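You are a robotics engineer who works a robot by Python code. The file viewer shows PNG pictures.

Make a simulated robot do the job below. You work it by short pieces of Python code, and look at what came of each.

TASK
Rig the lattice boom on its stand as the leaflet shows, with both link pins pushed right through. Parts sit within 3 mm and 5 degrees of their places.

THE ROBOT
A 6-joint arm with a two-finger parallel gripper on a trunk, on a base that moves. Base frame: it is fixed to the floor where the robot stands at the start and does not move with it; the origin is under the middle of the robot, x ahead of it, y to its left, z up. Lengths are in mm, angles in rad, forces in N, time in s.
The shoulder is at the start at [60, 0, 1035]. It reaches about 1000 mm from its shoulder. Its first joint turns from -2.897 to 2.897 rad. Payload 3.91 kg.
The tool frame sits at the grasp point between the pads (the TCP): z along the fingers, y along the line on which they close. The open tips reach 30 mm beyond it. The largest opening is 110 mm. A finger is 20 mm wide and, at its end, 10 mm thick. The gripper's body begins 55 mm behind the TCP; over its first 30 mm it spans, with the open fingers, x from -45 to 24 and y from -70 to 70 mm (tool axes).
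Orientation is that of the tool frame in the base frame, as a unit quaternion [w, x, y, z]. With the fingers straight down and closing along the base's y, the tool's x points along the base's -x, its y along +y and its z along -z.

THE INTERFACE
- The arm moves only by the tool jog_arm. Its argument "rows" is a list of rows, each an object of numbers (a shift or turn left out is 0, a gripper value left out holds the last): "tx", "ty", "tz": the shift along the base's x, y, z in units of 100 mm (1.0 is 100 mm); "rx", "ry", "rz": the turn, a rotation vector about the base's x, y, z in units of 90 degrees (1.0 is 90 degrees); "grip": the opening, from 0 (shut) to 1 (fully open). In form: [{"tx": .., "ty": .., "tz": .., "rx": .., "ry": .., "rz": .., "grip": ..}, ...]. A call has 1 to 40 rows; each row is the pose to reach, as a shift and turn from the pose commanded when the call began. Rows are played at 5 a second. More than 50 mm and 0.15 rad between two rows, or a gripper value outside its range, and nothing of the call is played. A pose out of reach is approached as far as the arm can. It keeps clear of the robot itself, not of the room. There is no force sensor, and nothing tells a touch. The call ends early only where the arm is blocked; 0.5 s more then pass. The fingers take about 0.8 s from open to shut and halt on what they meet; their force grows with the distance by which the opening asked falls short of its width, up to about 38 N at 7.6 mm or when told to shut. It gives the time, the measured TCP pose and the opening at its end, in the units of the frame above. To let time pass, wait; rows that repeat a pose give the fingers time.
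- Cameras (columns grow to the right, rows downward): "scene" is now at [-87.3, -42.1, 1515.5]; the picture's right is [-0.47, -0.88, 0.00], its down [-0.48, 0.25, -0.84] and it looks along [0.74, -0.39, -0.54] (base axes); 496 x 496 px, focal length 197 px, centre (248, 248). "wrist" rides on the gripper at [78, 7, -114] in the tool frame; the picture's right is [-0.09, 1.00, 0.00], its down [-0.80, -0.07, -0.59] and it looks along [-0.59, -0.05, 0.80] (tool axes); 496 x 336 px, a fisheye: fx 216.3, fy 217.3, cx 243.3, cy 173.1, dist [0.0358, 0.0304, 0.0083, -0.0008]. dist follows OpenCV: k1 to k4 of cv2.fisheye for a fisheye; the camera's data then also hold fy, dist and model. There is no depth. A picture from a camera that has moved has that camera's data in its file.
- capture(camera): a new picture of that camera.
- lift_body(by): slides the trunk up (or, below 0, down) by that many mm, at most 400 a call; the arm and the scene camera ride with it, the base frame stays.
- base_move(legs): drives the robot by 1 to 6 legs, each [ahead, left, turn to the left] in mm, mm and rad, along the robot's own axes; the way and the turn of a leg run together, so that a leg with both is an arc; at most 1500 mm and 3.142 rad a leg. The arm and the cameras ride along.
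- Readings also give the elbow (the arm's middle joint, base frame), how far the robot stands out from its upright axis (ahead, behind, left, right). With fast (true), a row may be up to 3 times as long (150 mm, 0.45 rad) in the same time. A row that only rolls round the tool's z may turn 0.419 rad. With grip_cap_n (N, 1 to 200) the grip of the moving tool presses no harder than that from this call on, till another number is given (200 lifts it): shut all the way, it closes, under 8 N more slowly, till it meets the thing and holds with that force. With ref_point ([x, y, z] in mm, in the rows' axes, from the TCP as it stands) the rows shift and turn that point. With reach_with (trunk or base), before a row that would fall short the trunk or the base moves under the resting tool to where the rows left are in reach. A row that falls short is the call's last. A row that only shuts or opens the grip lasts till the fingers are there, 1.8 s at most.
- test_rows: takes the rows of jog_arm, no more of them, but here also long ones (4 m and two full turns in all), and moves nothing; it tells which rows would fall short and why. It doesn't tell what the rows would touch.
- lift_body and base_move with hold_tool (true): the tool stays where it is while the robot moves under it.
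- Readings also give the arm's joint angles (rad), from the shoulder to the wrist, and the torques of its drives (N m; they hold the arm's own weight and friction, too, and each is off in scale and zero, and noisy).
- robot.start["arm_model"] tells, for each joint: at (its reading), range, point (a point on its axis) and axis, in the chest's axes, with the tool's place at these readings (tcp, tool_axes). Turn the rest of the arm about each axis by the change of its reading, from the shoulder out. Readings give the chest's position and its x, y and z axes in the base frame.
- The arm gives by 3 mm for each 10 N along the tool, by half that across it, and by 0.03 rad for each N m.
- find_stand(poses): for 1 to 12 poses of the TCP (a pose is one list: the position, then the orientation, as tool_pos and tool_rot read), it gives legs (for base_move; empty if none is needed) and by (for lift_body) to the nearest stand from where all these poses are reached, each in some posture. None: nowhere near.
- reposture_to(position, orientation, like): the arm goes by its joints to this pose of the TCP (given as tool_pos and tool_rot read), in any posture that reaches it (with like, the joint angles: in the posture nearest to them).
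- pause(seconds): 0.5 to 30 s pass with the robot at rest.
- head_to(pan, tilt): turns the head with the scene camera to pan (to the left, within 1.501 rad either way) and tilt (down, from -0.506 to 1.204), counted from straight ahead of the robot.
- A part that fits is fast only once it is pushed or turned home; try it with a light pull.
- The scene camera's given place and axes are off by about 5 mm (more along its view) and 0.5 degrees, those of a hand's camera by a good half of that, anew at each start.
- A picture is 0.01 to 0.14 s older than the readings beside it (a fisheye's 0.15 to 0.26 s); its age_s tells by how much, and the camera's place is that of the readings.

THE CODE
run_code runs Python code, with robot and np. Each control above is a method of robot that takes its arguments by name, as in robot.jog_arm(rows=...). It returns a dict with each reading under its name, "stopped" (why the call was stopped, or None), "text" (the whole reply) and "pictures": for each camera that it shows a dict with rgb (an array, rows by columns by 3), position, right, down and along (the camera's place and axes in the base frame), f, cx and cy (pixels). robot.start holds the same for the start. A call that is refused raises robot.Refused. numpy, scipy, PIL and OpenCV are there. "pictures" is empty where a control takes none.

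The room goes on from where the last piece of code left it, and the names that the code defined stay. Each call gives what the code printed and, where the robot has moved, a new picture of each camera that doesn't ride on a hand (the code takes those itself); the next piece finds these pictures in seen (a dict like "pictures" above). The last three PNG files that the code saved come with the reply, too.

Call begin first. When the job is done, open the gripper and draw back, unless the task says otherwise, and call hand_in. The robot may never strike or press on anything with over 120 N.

Request:
begin()

```text
The code runs in /workdir/runs/start0.
t: 0.0
tool_pos: [488.1, 177.1, 1072.4]
tool_rot: [0.0, 0.0, 1.0, 0.0]
gripper_width: 110.0
joint angles: [-0.532, 0.431, 0.0, 1.48, 0.0, 1.23, 0.532]
joint torques: [0.07, -14.76, -0.83, -8.59, -0.7, 0.5, -0.12]
elbow: [177.8, 66.0, 1445.1]
trunk travel left (down, up): [-450.0, 90.0]
robot x, y, heading: [-0.7, -0.7, -0.001]
stands out: [537.0, 280.0, 285.0, 280.0]
chest position: [0.5, 0.5, 1035.6]
chest axes: [[1.0, 0.0, -0.0008], [0.0, 1.0, -0.0006], [0.0008, 0.0006, 1.0]]
head pan, tilt: [-0.485, 0.571]
at 0 s; pictures: scene
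```

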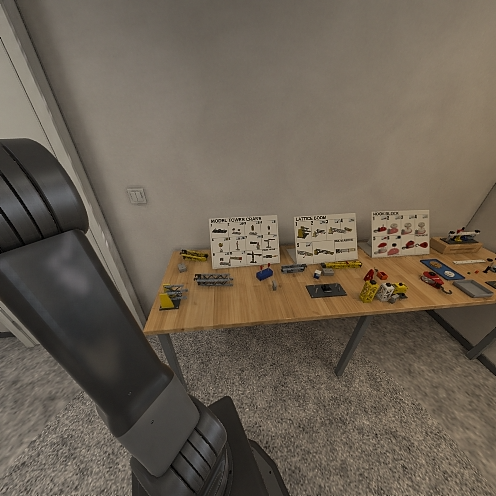

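```python
from PIL import Image
import cv2, json
s=robot.start
for k,v in s.items():
    if k not in('pictures',): print(k, v)
p=s['pictures']['scene']
print({k:v for k,v in p.items() if k!='rgb'})
im=Image.fromarray(p['rgb']).crop((130,180,496,350)).resize((366*4,170*4),Image.LANCZOS); im.save('a.png')
w=robot.capture(camera='wrist')
print(w.keys()); print({k:v for k,v in w['pictures']['wrist'].items() if k!='rgb'})
Image.fromarray(w['pictures']['wrist']['rgb']).save('b.png')
```

```text
stopped None
text t: 0.0
tool_pos: [488.1, 177.1, 1072.4]
tool_rot: [0.0, 0.0, 1.0, 0.0]
gripper_width: 110.0
joint angles: [-0.532, 0.431, 0.0, 1.48, 0.0, 1.23, 0.532]
joint torques: [0.07, -14.76, -0.83, -8.59, -0.7, 0.5, -0.12]
elbow: [177.8, 66.0, 1445.1]
trunk travel left (down, up): [-450.0, 90.0]
robot x, y, heading: [-0.7, -0.7, -0.001]
stands out: [537.0, 280.0, 285.0, 280.0]
chest position: [0.5, 0.5, 1035.6]
chest axes: [[1.0, 0.0, -0.0008], [0.0, 1.0, -0.0006], [0.0008, 0.0006, 1.0]]
head pan, tilt: [-0.485, 0.571]
t 0.0
tool_pos [488.1, 177.1, 1072.4]
tool_rot [0.0, 0.0, 1.0, 0.0]
gripper_width 110.0
joint angles [-0.532, 0.431, 0.0, 1.48, 0.0, 1.23, 0.532]
joint torques [0.07, -14.76, -0.83, -8.59, -0.7, 0.5, -0.12]
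elbow [177.8, 66.0, 1445.1]
trunk travel left (down, up) [-450.0, 90.0]
robot x, y, heading [-0.7, -0.7, -0.001]
stands out [537.0, 280.0, 285.0, 280.0]
chest position [0.5, 0.5, 1035.6]
chest axes [[1.0, 0.0, -0.0008], [0.0, 1.0, -0.0006], [0.0008, 0.0006, 1.0]]
head pan, tilt [-0.485, 0.571]
arm_model {'at': [-0.5318, 0.43197, 0.0, 1.47969, 0.0, 1.22993, 0.53198], 'range': [[-2.86234, 2.86234], [-1.46608, 2.05949], [0.0, 0.0], [0.03491, 2.6529], [-2.86234, 2.86234], [-2.00713, 2.00713], [-3.00197, 3.00197]], 'point': [[59.4, -0.5, -179.8], [59.2, -0.7, 0.2], [105.7, 26.7, 117.4], [174.9, 67.4, 411.7], [254.2, 114.0, 326.2], [486.1, 174.9, 244.6], [486.1, 175.0, 174.6]], 'axis': [[0.0008, 0.0006, -1.0], [-0.5071, 0.8619, 0.0002], [0.0, 0.0, 0.0], [-0.5071, 0.8619, 0.0002], [0.8125, 0.4782, -0.3333], [-0.5072, 0.8619, 0.0001], [0.0008, 0.0006, -1.0]], 'slides': [False, False, False, False, False, False, False], 'tcp': [486.3, 175.1, 39.6], 'tool_axes': [[-1.0, 0.0, -0.0008], [0.0, 1.0, 0.0006], [0.0008, 0.0006, -1.0]]}
{'position': array([ -87.3,  -42.1, 1515.5]), 'right': array([-0.4663, -0.8846,  0.0009]), 'down': array([-0.478 ,  0.2511, -0.8417]), 'along': array([ 0.7444, -0.3929, -0.5399]), 'f': 197.1, 'cx': 248.0, 'cy': 248.0, 'age_s': 0.038}
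dict_keys(['stopped', 'text', 'taken', 'pictures'])
{'position': array([ 409.4,  183. , 1186.4]), 'right': array([ 8.93e-02,  9.96e-01, -6.00e-04]), 'down': array([ 0.8016, -0.0715,  0.5936]), 'along': array([ 0.5911, -0.0536, -0.8048]), 'f': 216.3, 'cx': 243.3, 'cy': 173.1, 'fy': 217.3, 'dist': array([ 0.0358,  0.0304,  0.0083, -0.0008]), 'model': 'fisheye', 'age_s': 0.194}
at 0 s; pictures: a.png, b.png
```

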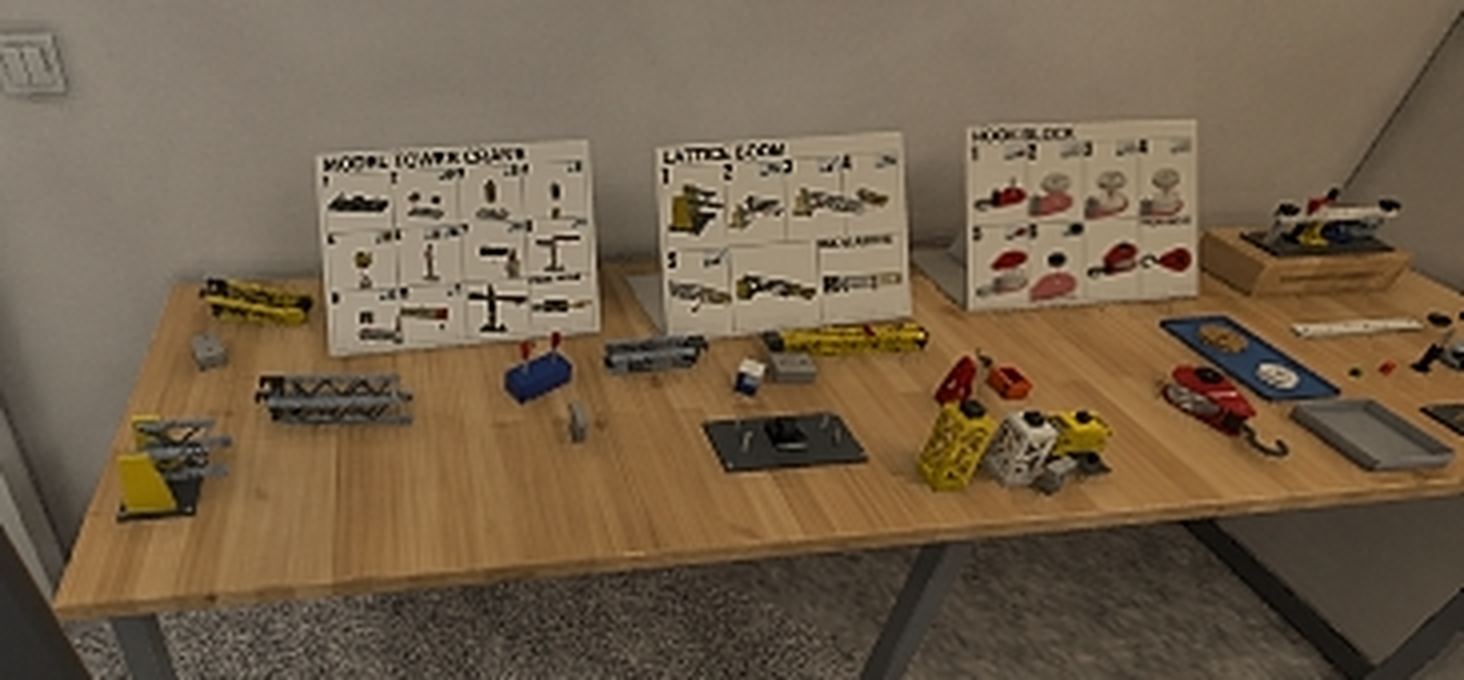

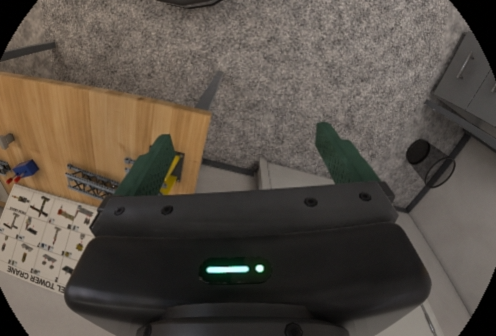

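```python
from scipy.spatial.transform import Rotation as Rot
from PIL import ImageDraw
np.set_printoptions(precision=3,suppress=True,linewidth=150)
def ray(p,u,v):
    if p.get('model')=='fisheye':
        K=np.array([[p['f'],0,p['cx']],[0,p['fy'],p['cy']],[0,0,1.]])
        xd=(u-p['cx'])/p['f']; yd=(v-p['cy'])/p['fy']; td=np.hypot(xd,yd); k=p['dist']; t=td
        for i in range(20):
            f=t*(1+k[0]*t**2+k[1]*t**4+k[2]*t**6+k[3]*t**8)-td
            df=1+3*k[0]*t**2+5*k[1]*t**4+7*k[2]*t**6+9*k[3]*t**8
            t-=f/df
        s=np.sin(t)/max(td,1e-9)
        d=xd*s*p['right']+yd*s*p['down']+np.cos(t)*p['along']
    else:
        d=(u-p['cx'])/p['f']*p['right']+(v-p['cy'])/p['f']*p['down']+p['along']
    return np.array(p['position'],float),d/np.linalg.norm(d)
def proj(p,X):
    X=np.atleast_2d(X)-p['position']
    x=X@p['right'];y=X@p['down'];z=X@p['along']
    if p.get('model')=='fisheye':
        r=np.hypot(x,y);t=np.arctan2(r,z);k=p['dist']
        td=t*(1+k[0]*t**2+k[1]*t**4+k[2]*t**6+k[3]*t**8)
        s=td/np.maximum(r,1e-9)
        return np.stack([p['cx']+p['f']*x*s,p['cy']+p['fy']*y*s],-1)
    return np.stack([p['cx']+p['f']*x/z,p['cy']+p['f']*y/z],-1)
def tri(obs):
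    A=np.zeros((3,3));b=np.zeros(3)
    for p,u,v in obs:
        o,d=ray(p,u,v);M=np.eye(3)-np.outer(d,d);A+=M;b+=M@o
    X=np.linalg.solve(A,b)
    return X,[np.round(proj(p,X)[0]-[u,v],1).tolist() for p,u,v in obs]
def onz(p,u,v,z):
    o,d=ray(p,u,v);return o+d*(z-o[2])/d[2]
S0=p;W0=w['pictures']['wrist']
X,e=tri([(S0,144,331),(W0,210,111)]);print(X,e)
for n,(u,v) in dict(fl=(175,250),fr=(496,301),stand=(170,305),mid=(213,283),head=(194,259),pins=(265,278),leafL=(297,264),leafR=(358,259),leaf0=(212,268),g=(273,288),gr2=(293,272),y2=(340,268)).items(): print(n,onz(S0,u,v,X[2]))
```

```text
[547.625 104.496 793.244] [[-0.4, 0.6], [-0.9, 0.9]]
fl [1113.34  -124.651  793.244]
fr [  -59.785 -1399.974   793.244]
stand [641.433 -14.648 793.244]
mid [ 690.26  -242.406  793.244]
head [ 952.776 -210.055  793.244]
pins [ 595.478 -508.128  793.244]
leafL [ 613.181 -745.859  793.244]
leafR [  476.2   -1116.882   793.244]
leaf0 [ 814.625 -279.802  793.244]
g [ 510.595 -503.691  793.244]
gr2 [ 564.72  -676.747  793.244]
y2 [ 465.461 -944.011  793.244]
at 0 s; pictures: none, as the robot has not moved
```

```python
ims=[]
for pan,tilt in[(-1.45,0.8),(1.2,0.8),(-0.485,0.571)]:
    r=robot.head_to(pan=pan,tilt=tilt)
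    print(list(r['pictures'].keys()))
    pp=r['pictures'].get('scene') or robot.capture(camera='scene')['pictures']['scene']
    ims.append(pp['rgb'])
Image.fromarray(np.hstack(ims[:2])).save('a.png')
print(r['text'])
```

```text
[]
[]
[]
t: 6.5
tool_pos: [487.9, 177.1, 1072.3]
tool_rot: [-0.001, 0.0, 1.0, -0.001]
gripper_width: 110.0
joint angles: [-0.532, 0.433, 0.0, 1.48, 0.0, 1.23, 0.532]
joint torques: [-0.2, -15.14, -1.31, -8.06, -0.66, 0.46, -0.13]
elbow: [177.8, 66.0, 1445.1]
trunk travel left (down, up): [-450.0, 90.0]
robot x, y, heading: [-0.7, -0.7, -0.001]
stands out: [537.0, 280.0, 285.0, 280.0]
chest position: [0.5, 0.5, 1035.6]
chest axes: [[1.0, 0.0, -0.0008], [0.0, 1.0, -0.0006], [0.0008, 0.0006, 1.0]]
head pan, tilt: [-0.485, 0.572]
at 7 s; pictures: scene, a.png
```

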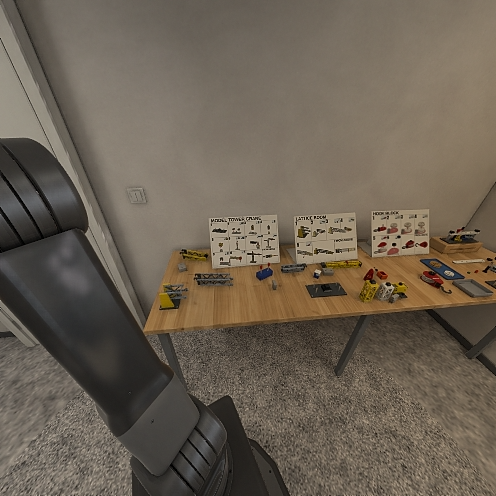

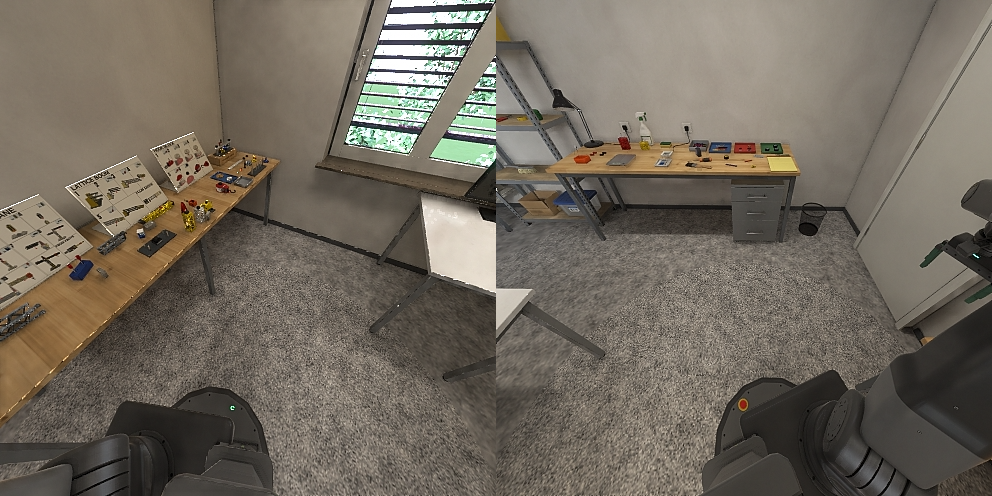

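```python
r=robot.base_move(legs=[[0,0,-0.383],[40,-650,0]])
print(r['text'])
r=robot.head_to(pan=0,tilt=0.6)
```

```text
t: 11.4
tool_pos: [314.7, -636.1, 1072.7]
tool_rot: [-0.001, 0.186, 0.983, -0.001]
gripper_width: 110.0
joint angles: [-0.532, 0.433, 0.0, 1.48, 0.0, 1.23, 0.532]
joint torques: [-0.3, -13.93, -0.86, -8.43, -0.78, 0.57, -0.06]
elbow: [-14.0, -625.1, 1447.8]
trunk travel left (down, up): [-450.0, 90.0]
robot x, y, heading: [-203.8, -622.1, -0.368]
stands out: [537.0, 280.0, 285.0, 280.0]
chest position: [-203.6, -623.4, 1034.9]
chest axes: [[0.9309, -0.3653, -0.0007], [0.3653, 0.9309, -0.0009], [0.001, 0.0006, 1.0]]
head pan, tilt: [-0.485, 0.572]
at 13 s; pictures: scene
```

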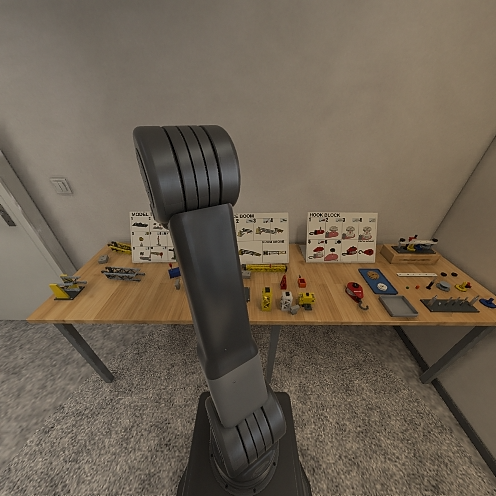

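```python
S1=seen['scene']
psi=-0.378
U=np.array([np.cos(psi),np.sin(psi),0]);V=np.array([-np.sin(psi),np.cos(psi),0]);Z=np.array([0,0,1.])
TF=np.stack([U,V,Z],1)
def toT(X): return np.asarray(X)@TF
def frT(X): return np.asarray(X,float)@TF.T
for a,b in [((355.5,213),(288,213)),((358,259),(288,263)),((144,331),(27,321)),((371.5,211.5),(309,213)),((372,257.5),(307,262)),((209,218.5),(130,212))]:
    X,e=tri([(S0,*a),(S1,*b)]);print(toT(X),e)
def q2R(q): return Rot.from_quat([q[1],q[2],q[3],q[0]]).as_matrix()
def R2q(R):
    q=Rot.from_matrix(R).as_quat();return [float(q[3]),float(q[0]),float(q[1]),float(q[2])]
ST={'r':r}
def state():
    r=ST['r'];return np.array(r['tool_pos']),q2R(r['tool_rot'])
print(r.keys())
```

```text
[1044.475 -887.479 1021.619] [[-0.0, -0.2], [-0.0, 0.2]]
[ 889.517 -891.575  767.252] [[-0.0, -0.2], [0.0, 0.2]]
[490.701 312.13  764.516] [[-0.0, 0.7], [0.2, -0.7]]
[ 1074.62  -1021.407  1011.129] [[-0.0, 0.2], [0.0, -0.2]]
[  921.658 -1016.774   748.372] [[-0.1, -0.3], [0.0, 0.3]]
[1035.111   43.316 1030.629] [[-0.0, -0.1], [0.0, 0.1]]
dict_keys(['stopped', 'text', 't', 'tool_pos', 'tool_rot', 'gripper_width', 'joint angles', 'joint torques', 'elbow', 'trunk travel left (down, up)', 'robot x, y, heading', 'stands out', 'chest position', 'chest axes', 'head pan, tilt', 'pictures'])
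at 13 s; pictures: none, as the robot has not moved
```

```python
def upd(r):
    if 'tool_pos' in r: ST['r']=r
    if r.get('stopped'): print('STOPPED:',r['stopped'])
    return r
def mkrows(P0,R0,wps,step=40,ang=0.13):
    rows=[];Pa,Ra=P0,R0
    for wp in wps:
        P,R=wp[0],wp[1]
        rv=Rot.from_matrix(R@Ra.T).as_rotvec()
        n=max(1,int(np.ceil(max(np.linalg.norm(P-Pa)/step,np.linalg.norm(rv)/ang))))
        for i in range(1,n+1):
            Pi=Pa+(P-Pa)*i/n;Ri=Rot.from_rotvec(rv*i/n).as_matrix()@Ra
            t=(Pi-P0)/100;q=Rot.from_matrix(Ri@R0.T).as_rotvec()/(np.pi/2)
            rows.append(dict(tx=float(t[0]),ty=float(t[1]),tz=float(t[2]),rx=float(q[0]),ry=float(q[1]),rz=float(q[2])))
        Pa,Ra=P,R
    return rows
CMD={}
def sync():
    CMD['P'],CMD['R']=state()
def go(Pt,Rt=None,step=40,ang=0.13,test=False,verbose=True,**kw):
    # Pt, Rt in table frame
    P=frT(Pt);R=CMD['R'] if Rt is None else TF@Rt
    rows=mkrows(CMD['P'],CMD['R'],[(P,R)],step,ang)
    if test:
        t=robot.test_rows(rows=rows[-40:]);print(t['text']);return t
    if len(rows)>40:
        rv=Rot.from_matrix(R@CMD['R'].T).as_rotvec()
        go(toT((CMD['P']+P)/2),TF.T@Rot.from_rotvec(rv/2).as_matrix()@CMD['R'],step,ang,verbose=False,**kw)
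        if ST['r'].get('stopped'): return ST['r']
        return go(Pt,TF.T@R,step,ang,verbose=verbose,**kw)
    r=upd(robot.jog_arm(rows=rows,**kw))
    if r.get('stopped'): print(r['text']); sync()
    else: CMD['P'],CMD['R']=P,R
    if verbose: show()
    return r
def show():
    P,R=state();r=ST['r']
    print('t',r['t'],'TCP',toT(P).round(1),'err',toT(P-CMD['P']).round(1),'rerr',toT(Rot.from_matrix(R@CMD['R'].T).as_rotvec()).round(3),'w',r['gripper_width'],'q',r['joint angles'])
def grip(mm,n=1,**kw):
    r=upd(robot.jog_arm(rows=[dict(grip=float(mm/110))]*n,**kw));show();return r
def rx(a): return Rot.from_euler('x',a,degrees=True).as_matrix()
def ry(a): return Rot.from_euler('y',a,degrees=True).as_matrix()
def rz(a): return Rot.from_euler('z',a,degrees=True).as_matrix()
RD=np.diag([-1.,1,-1])
def ori(yaw=0,pitch=0,roll=0): return rz(yaw)@ry(-pitch)@RD@rz(roll)
PIC={}
def tp(p):
    q=dict(p)
    for k in('position','right','down','along'): q[k]=toT(p[k])
    return q
def cap(name,cam='wrist'):
    p=tp(robot.capture(camera=cam)['pictures'][cam]);P,R=state();p['tcp']=toT(P);p['R']=TF.T@R;PIC[name]=p;return p
def save(p,fn,box=None,s=3,flip=False,grid=True,marks=None):
    im=Image.fromarray(p['rgb'])
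    if box is None: box=(0,0,im.width,im.height)
    im=im.crop(box);im=im.resize((int(im.width*s),int(im.height*s)),Image.BICUBIC)
    d=ImageDraw.Draw(im)
    if marks is not None:
        for u,v in marks:
            x=(u+.5-box[0])*s;y=(v+.5-box[1])*s;d.ellipse([x-2,y-2,x+2,y+2],outline=(0,255,255))
    if flip: im=im.rotate(180)
    im.save(fn)
r=upd(robot.base_move(legs=[[100,0,0]]));sync();show()
go([880,-695,1010],ori(0,45),test=True)
```

```text
t 14.2 TCP [ 627.1 -475.6 1074.9] err [0. 0. 0.] rerr [0. 0. 0.] w 110.0 q [-0.532, 0.433, 0.0, 1.48, 0.0, 1.23, 0.532]
every row is in reach
at 14 s; pictures: scene
```

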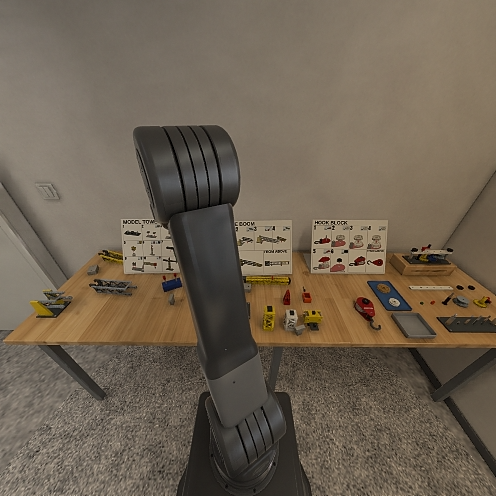

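```python
go([850,-695,1020],ori(0,45))
p=cap('L0');save(p,'a.png',s=3,flip=True)
```

```text
t 16.8 TCP [ 849.4 -694.6 1018.9] err [-0.6  0.4 -1.1] rerr [-0.001  0.002 -0.003] w 110.0 q [-0.042, 0.67, 0.0, 1.52, -0.223, 0.169, 0.255]
at 17 s; pictures: scene, a.png
```

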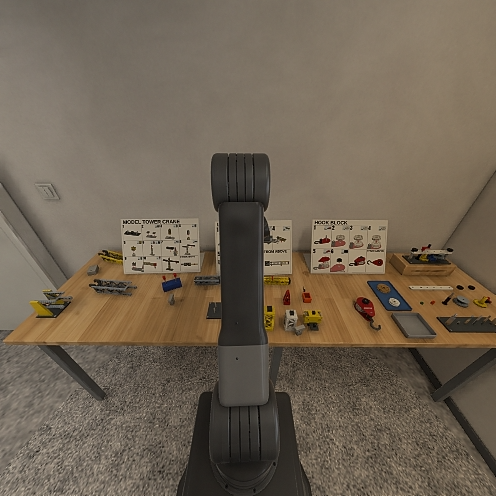

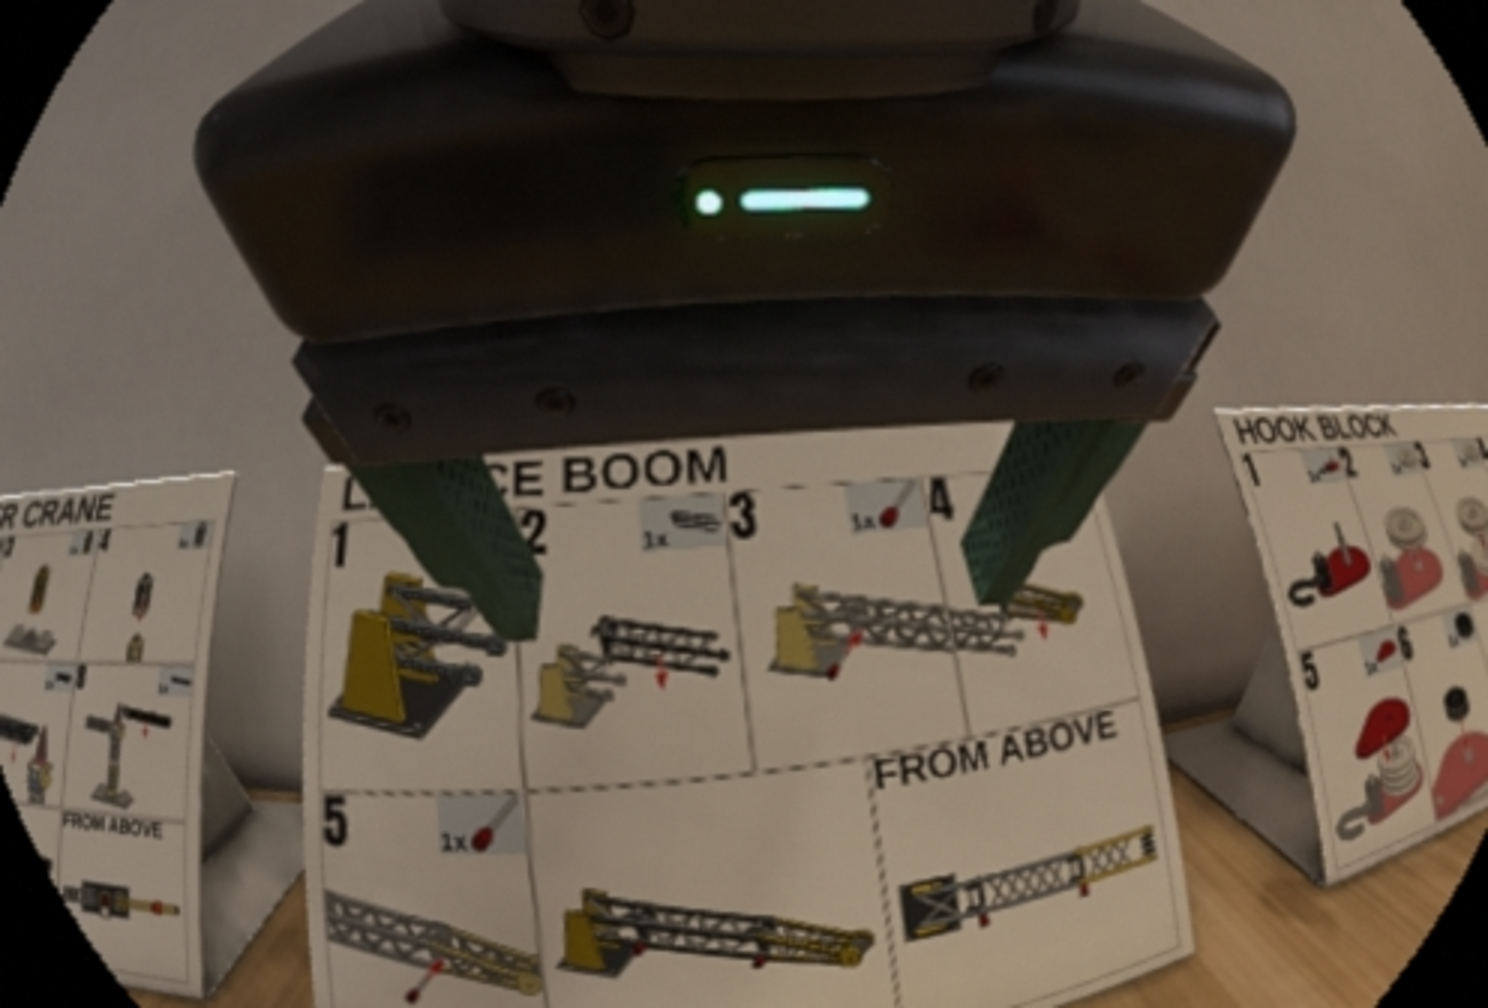

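```python
go([850,-790,1000],ori(0,45))
p=cap('L1');save(p,'a.png',s=3,flip=True)
```

```text
t 17.9 TCP [ 849.2 -791.5  998.2] err [-0.8 -1.5 -1.8] rerr [ 0.    -0.001 -0.001] w 110.0 q [0.154, 0.719, 0.0, 1.388, 0.386, 0.274, -0.476]
at 18 s; pictures: scene, a.png
```

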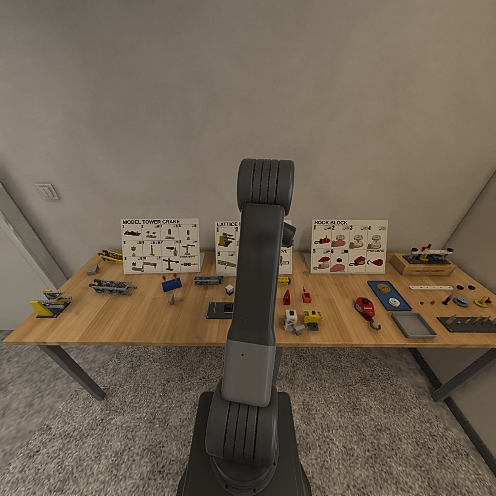

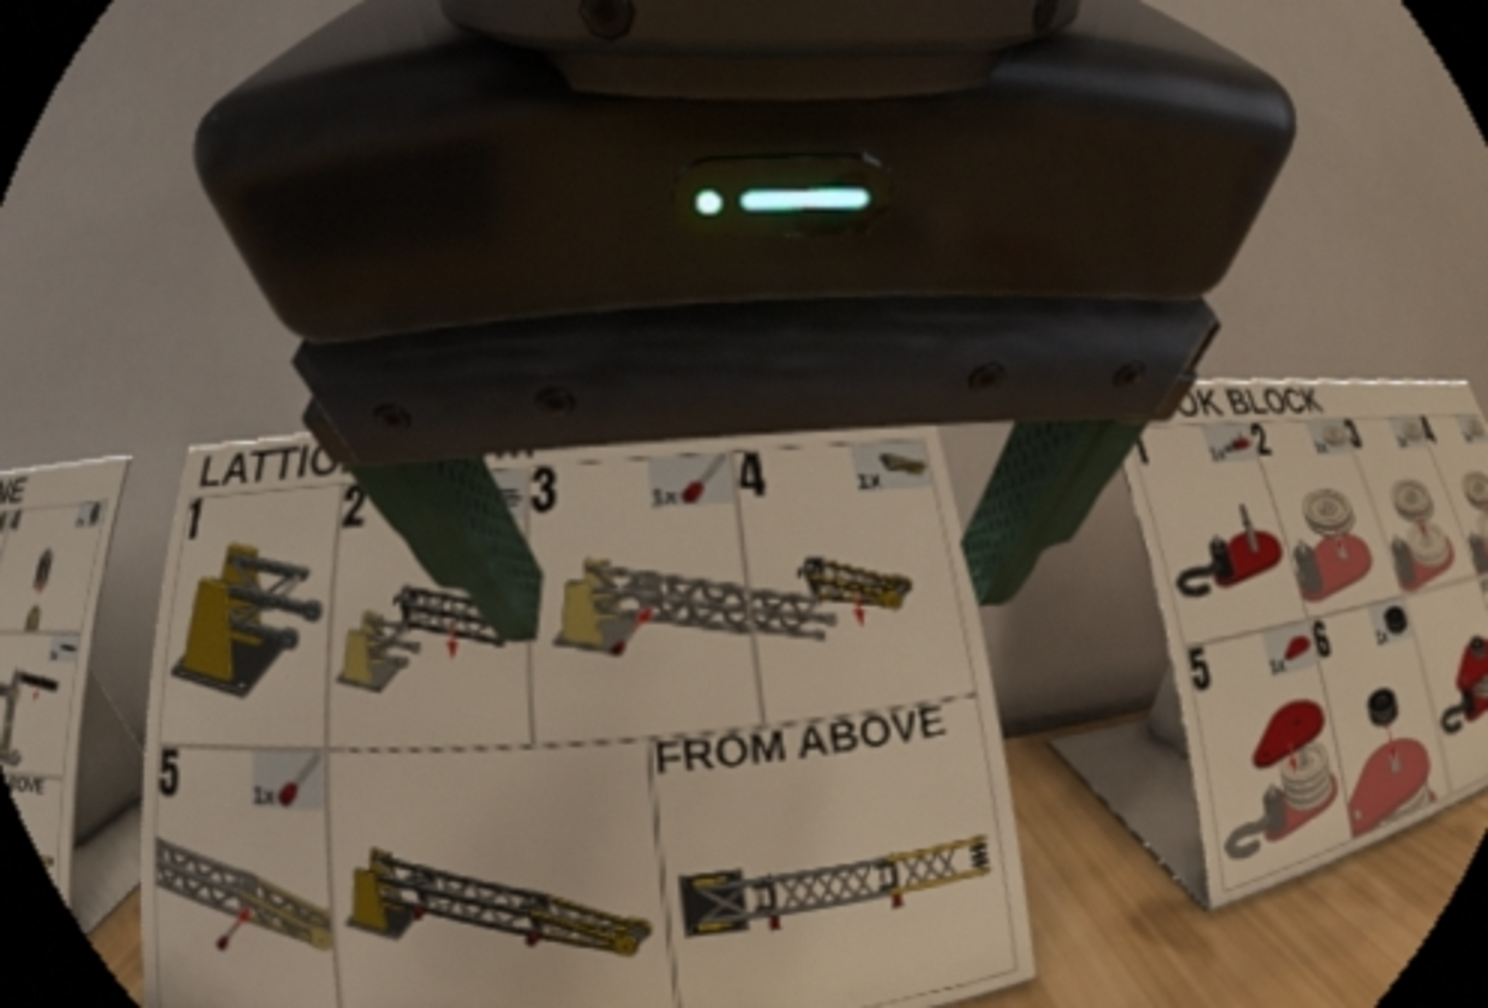

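```python
def unf(x,y,s=3): return (496-x/s-.5,336-y/s-.5)
pts=[]
for a,b in [((1194,953),(1035,978)),((327,466),(190,447)),((754,770),(532,743)),((969,735),(763,722)),((524,793),(328,747)),((1139,699),(976,694)),((518,852),(322,809))]:
    X,e=tri([(PIC['L0'],*unf(*a)),(PIC['L1'],*unf(*b))]);print(X,e);pts.append(X)
pts=np.array(pts);c=pts.mean(0);n=np.linalg.svd(pts-c)[2][2];n*=-np.sign(n[0]);print(c,n,(pts-c)@n)
LC,LN=c,n
```

```text
[ 901.611 -906.433  762.581] [[-0.0, -0.0], [0.0, 0.0]]
[1023.583 -481.357 1020.96 ] [[0.1, -0.7], [-0.1, 0.6]]
[ 958.336 -694.376  881.072] [[0.0, -0.5], [-0.1, 0.4]]
[ 964.307 -794.694  882.135] [[0.0, -0.2], [-0.0, 0.2]]
[ 954.882 -591.993  877.628] [[-0.1, 0.4], [0.1, -0.4]]
[ 970.431 -893.686  880.173] [[0.0, -0.2], [-0.0, 0.2]]
[ 945.211 -585.853  850.548] [[0.0, -0.3], [-0.1, 0.3]]
[ 959.766 -706.913  879.299] [-0.886 -0.03   0.463] [ 3.509  2.232  1.711 -0.079  0.107 -3.443 -4.037]
at 18 s; pictures: none, as the robot has not moved
```

```python
def rect(p,C,ex,ey,w,h,s=5,gain=1.0):
    xs=(np.arange(int(w*s))/s-w/2);ys=(np.arange(int(h*s))/s-h/2)
    G=C+xs[None,:,None]*ex+ys[:,None,None]*ey
    uv=proj(p,G.reshape(-1,3)).reshape(len(ys),len(xs),2).astype(np.float32)
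    im=cv2.remap(p['rgb'],uv[...,0],uv[...,1],cv2.INTER_CUBIC)
    return np.clip(im.astype(float)*gain,0,255).astype(np.uint8)
Lx=np.cross(Z,LN);Lx/=np.linalg.norm(Lx);Ly=np.cross(Lx,LN)
print(Lx,Ly)
def lp(a,b): return LC+a*Lx+b*Ly
out=[]
for i,a in enumerate([130,0,-130]):
    C=lp(a,-65)
    R=ori(2,55)
    P=C+LN*58+np.array([0.46,0,0.886])*15
    go(P,R)
    p=cap('La%d'%i)
    Image.fromarray(rect(p,C,Lx,Ly,220,140,6,1.5)).save('abc'[i]+'.png')
```

```text
[ 0.034 -0.999  0.   ] [-0.462 -0.016 -0.887]
t 19.6 TCP [ 949.3 -838.9  973.5] err [-0.4 -1.3 -3.5] rerr [-0.002  0.004  0.002] w 110.0 q [0.248, 0.941, 0.0, 1.044, 0.82, 0.311, -0.962]
t 21.3 TCP [ 944.5 -707.3  974.7] err [-0.8  0.3 -2.3] rerr [-0.002  0.004  0.002] w 110.0 q [0.003, 0.894, 0.0, 1.218, 0.368, 0.077, -0.391]
t 22.1 TCP [ 944.2 -689.8  977. ] err [   3.3 -112.1   -0. ] rerr [-0.     0.005  0.006] w 110.0 q [-0.033, 0.895, 0.0, 1.265, 0.108, 0.023, -0.11]
at 22 s; pictures: scene, a.png, b.png, c.png
```

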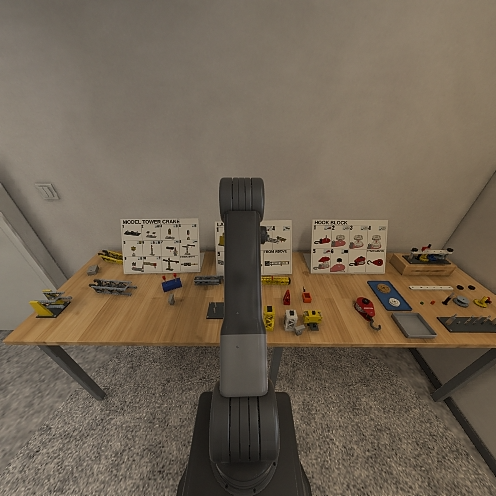

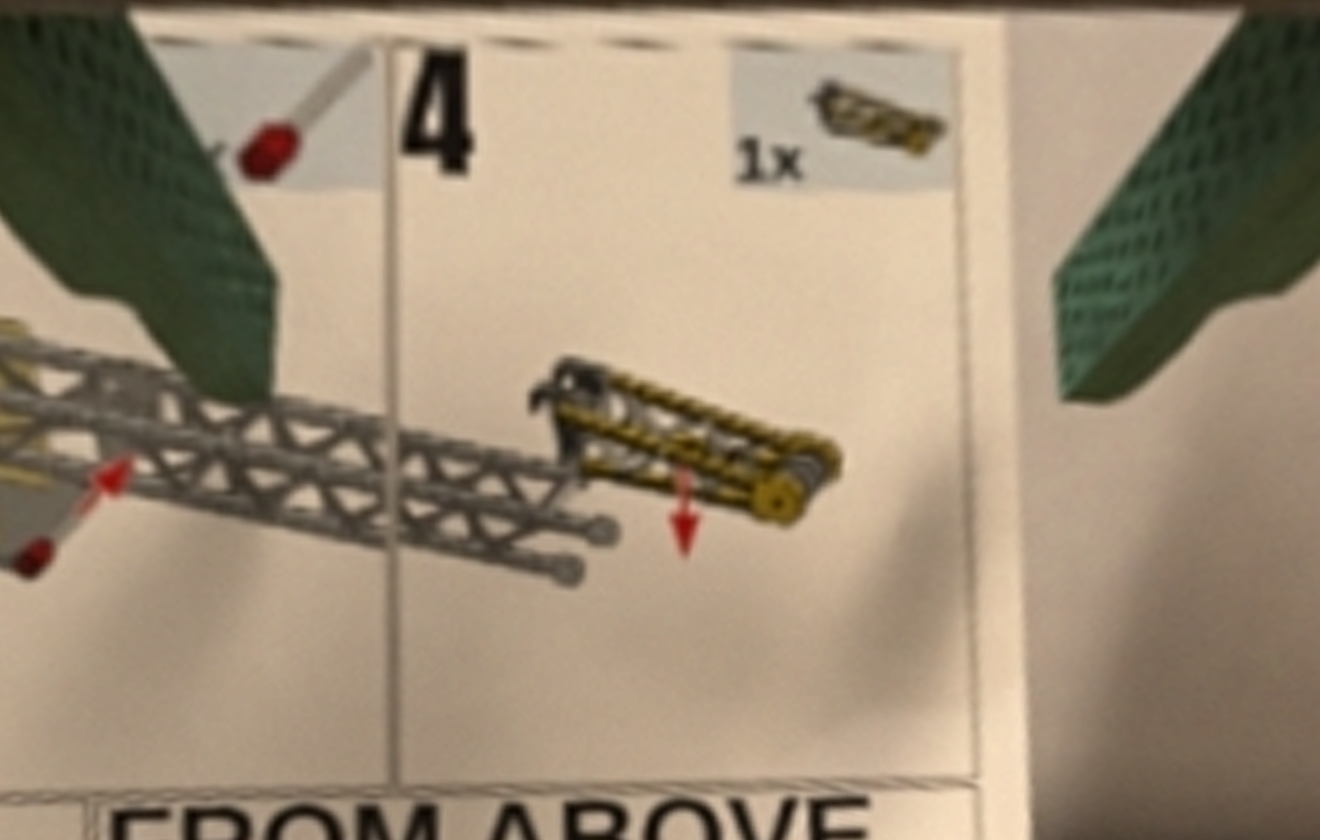

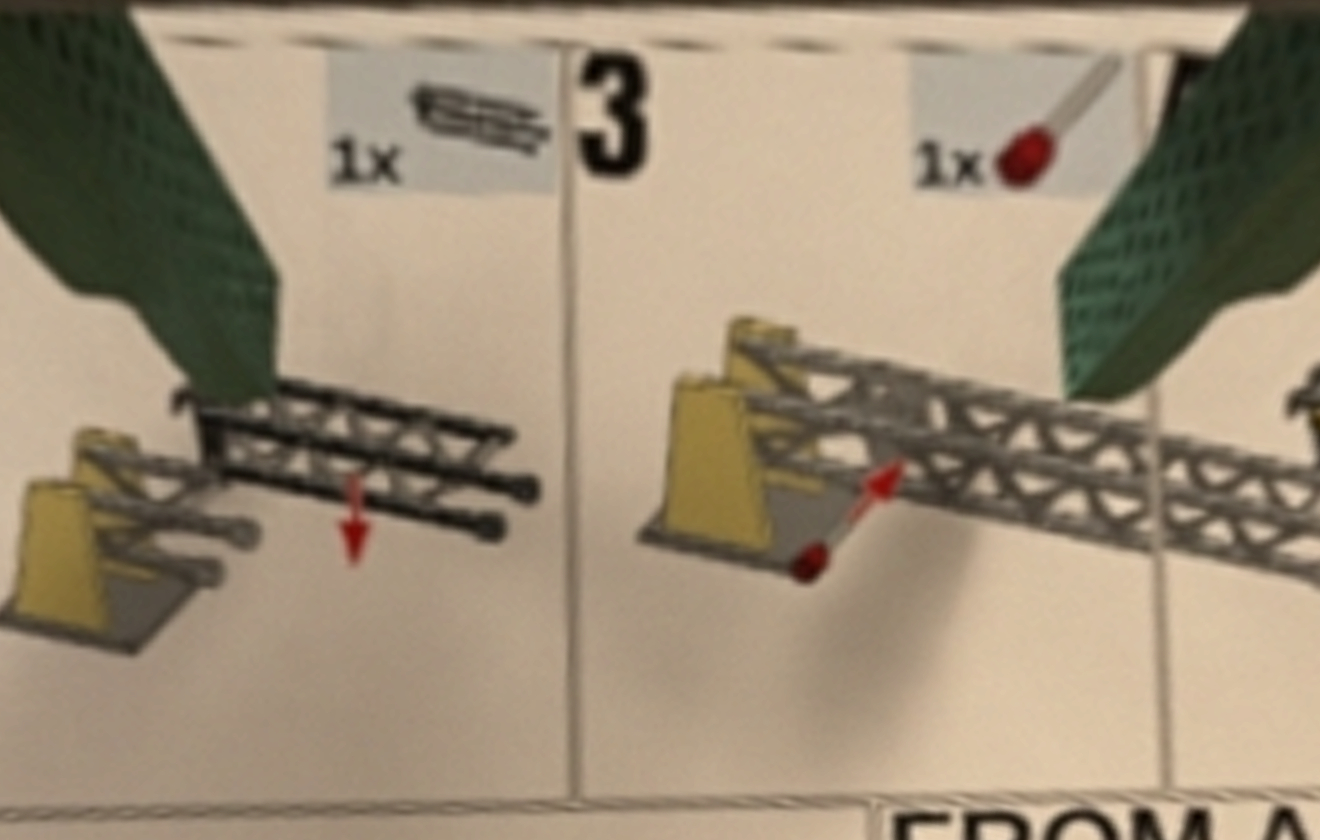

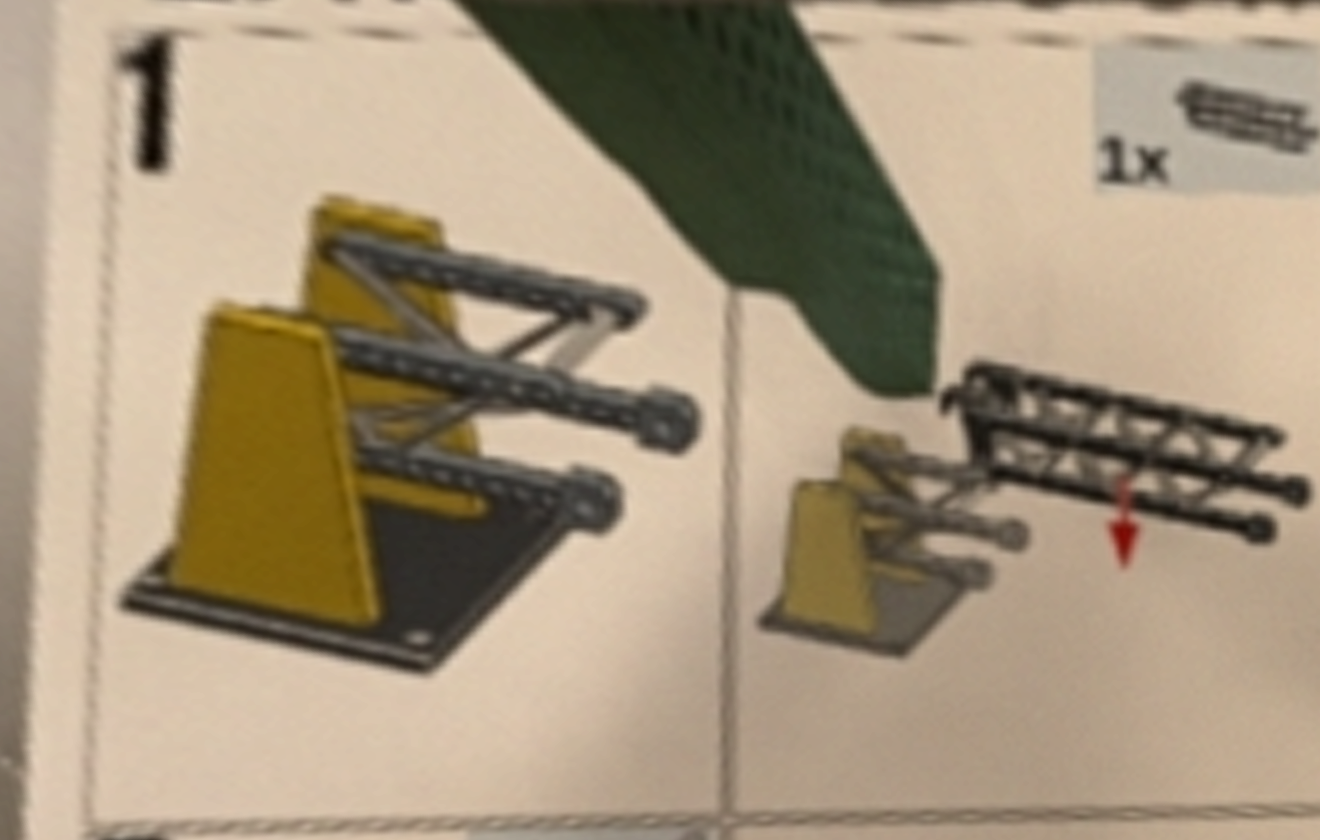

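```python
print(ST['r']['text'])
```

```text
t: 22.1
tool_pos: [623.0, -989.6, 977.0]
tool_rot: [0.453, 0.149, 0.876, -0.077]
gripper_width: 110.0
joint angles: [-0.033, 0.895, 0.0, 1.265, 0.108, 0.023, -0.11]
joint torques: [-0.29, -23.64, -0.72, -8.44, -0.38, -0.53, -0.3]
elbow: [232.5, -782.4, 1341.8]
out of reach, approached as far as the arm can: row 1 (row 1: the arm can't take that pose from this posture; short by 14.0 mm and 0.0 rad)
joints allow a turn about the tool's z of: [3.316, -3.316]
trunk travel left (down, up): [-450.0, 90.0]
robot x, y, heading: [-110.1, -660.9, -0.366]
stands out: [835.0, 280.0, 280.0, 280.0]
chest position: [-110.2, -661.2, 1034.1]
chest axes: [[0.9315, -0.3637, -0.0018], [0.3637, 0.9315, 0.0001], [0.0016, -0.0007, 1.0]]
head pan, tilt: [0.0, 0.6]
at 22 s; pictures: none, as the robot has not moved
```

```python
class Short(Exception): pass
def go(Pt,Rt=None,step=40,ang=0.13,test=False,verbose=True,pre=True,**kw):
    P=frT(Pt);R=CMD['R'] if Rt is None else TF@Rt
    rows=mkrows(CMD['P'],CMD['R'],[(P,R)],step,ang)
    if len(rows)>40 and not test:
        rv=Rot.from_matrix(R@CMD['R'].T).as_rotvec()
        go(toT((CMD['P']+P)/2),TF.T@Rot.from_rotvec(rv/2).as_matrix()@CMD['R'],step,ang,verbose=False,pre=pre,**kw)
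        return go(Pt,TF.T@R,step,ang,verbose=verbose,pre=pre,**kw)
    if test or pre:
        t=robot.test_rows(rows=rows[-40:])
        if test: print(t['text']);return t
        if 'every row is in reach' not in t['text']: raise Short(t['text'])
    r=upd(robot.jog_arm(rows=rows,**kw))
    if r.get('stopped') or 'out of reach' in r['text'] or 'blocked' in r['text']:
        print(r['text']); sync(); raise Short('stopped')
    CMD['P'],CMD['R']=P,R
    if verbose: show()
    return r
sync()
go([900,-700,985],ori(2,40))
for i,a in enumerate([-130,0,120]):
    C=lp(a,60)
    P=C+LN*62+np.array([0.46,0,0.886])*50
    go(P,ori(2,35))
    p=cap('Lb%d'%i)
    Image.fromarray(rect(p,C,Lx,Ly,200,140,7,1.5)).save('abc'[i]+'.png')
go([850,-700,1000],ori(0,25))
```

```text
t 22.9 TCP [ 898.7 -699.3  982.4] err [-1.3  0.7 -2.6] rerr [-0.002 -0.005 -0.002] w 110.0 q [-0.023, 0.813, 0.0, 1.29, 0.003, 0.333, -0.007]
t 24.1 TCP [ 893.6 -578.2  898.7] err [-2.1  1.6 -0.4] rerr [-0.003 -0.005 -0.01 ] w 110.0 q [-0.22, 0.955, 0.0, 1.356, -0.49, 0.251, 0.639]
t 25.4 TCP [ 898.4 -707.8  896.9] err [-1.6  1.9 -2.2] rerr [ 0.002 -0.008 -0.005] w 110.0 q [-0.005, 0.953, 0.0, 1.265, 0.04, 0.304, -0.054]
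t 26.5 TCP [ 902.8 -829.4  897.6] err [-1.3  0.3 -1.5] rerr [ 0.002 -0.008 -0.005] w 110.0 q [0.202, 0.995, 0.0, 1.115, 0.312, 0.443, -0.469]
t 28.0 TCP [ 850.1 -698.7  997.9] err [ 0.1  1.3 -2.1] rerr [-0.    -0.005 -0.008] w 110.0 q [-0.031, 0.747, 0.0, 1.274, -0.03, 0.679, 0.059]
at 28 s; pictures: scene, a.png, b.png, c.png
```

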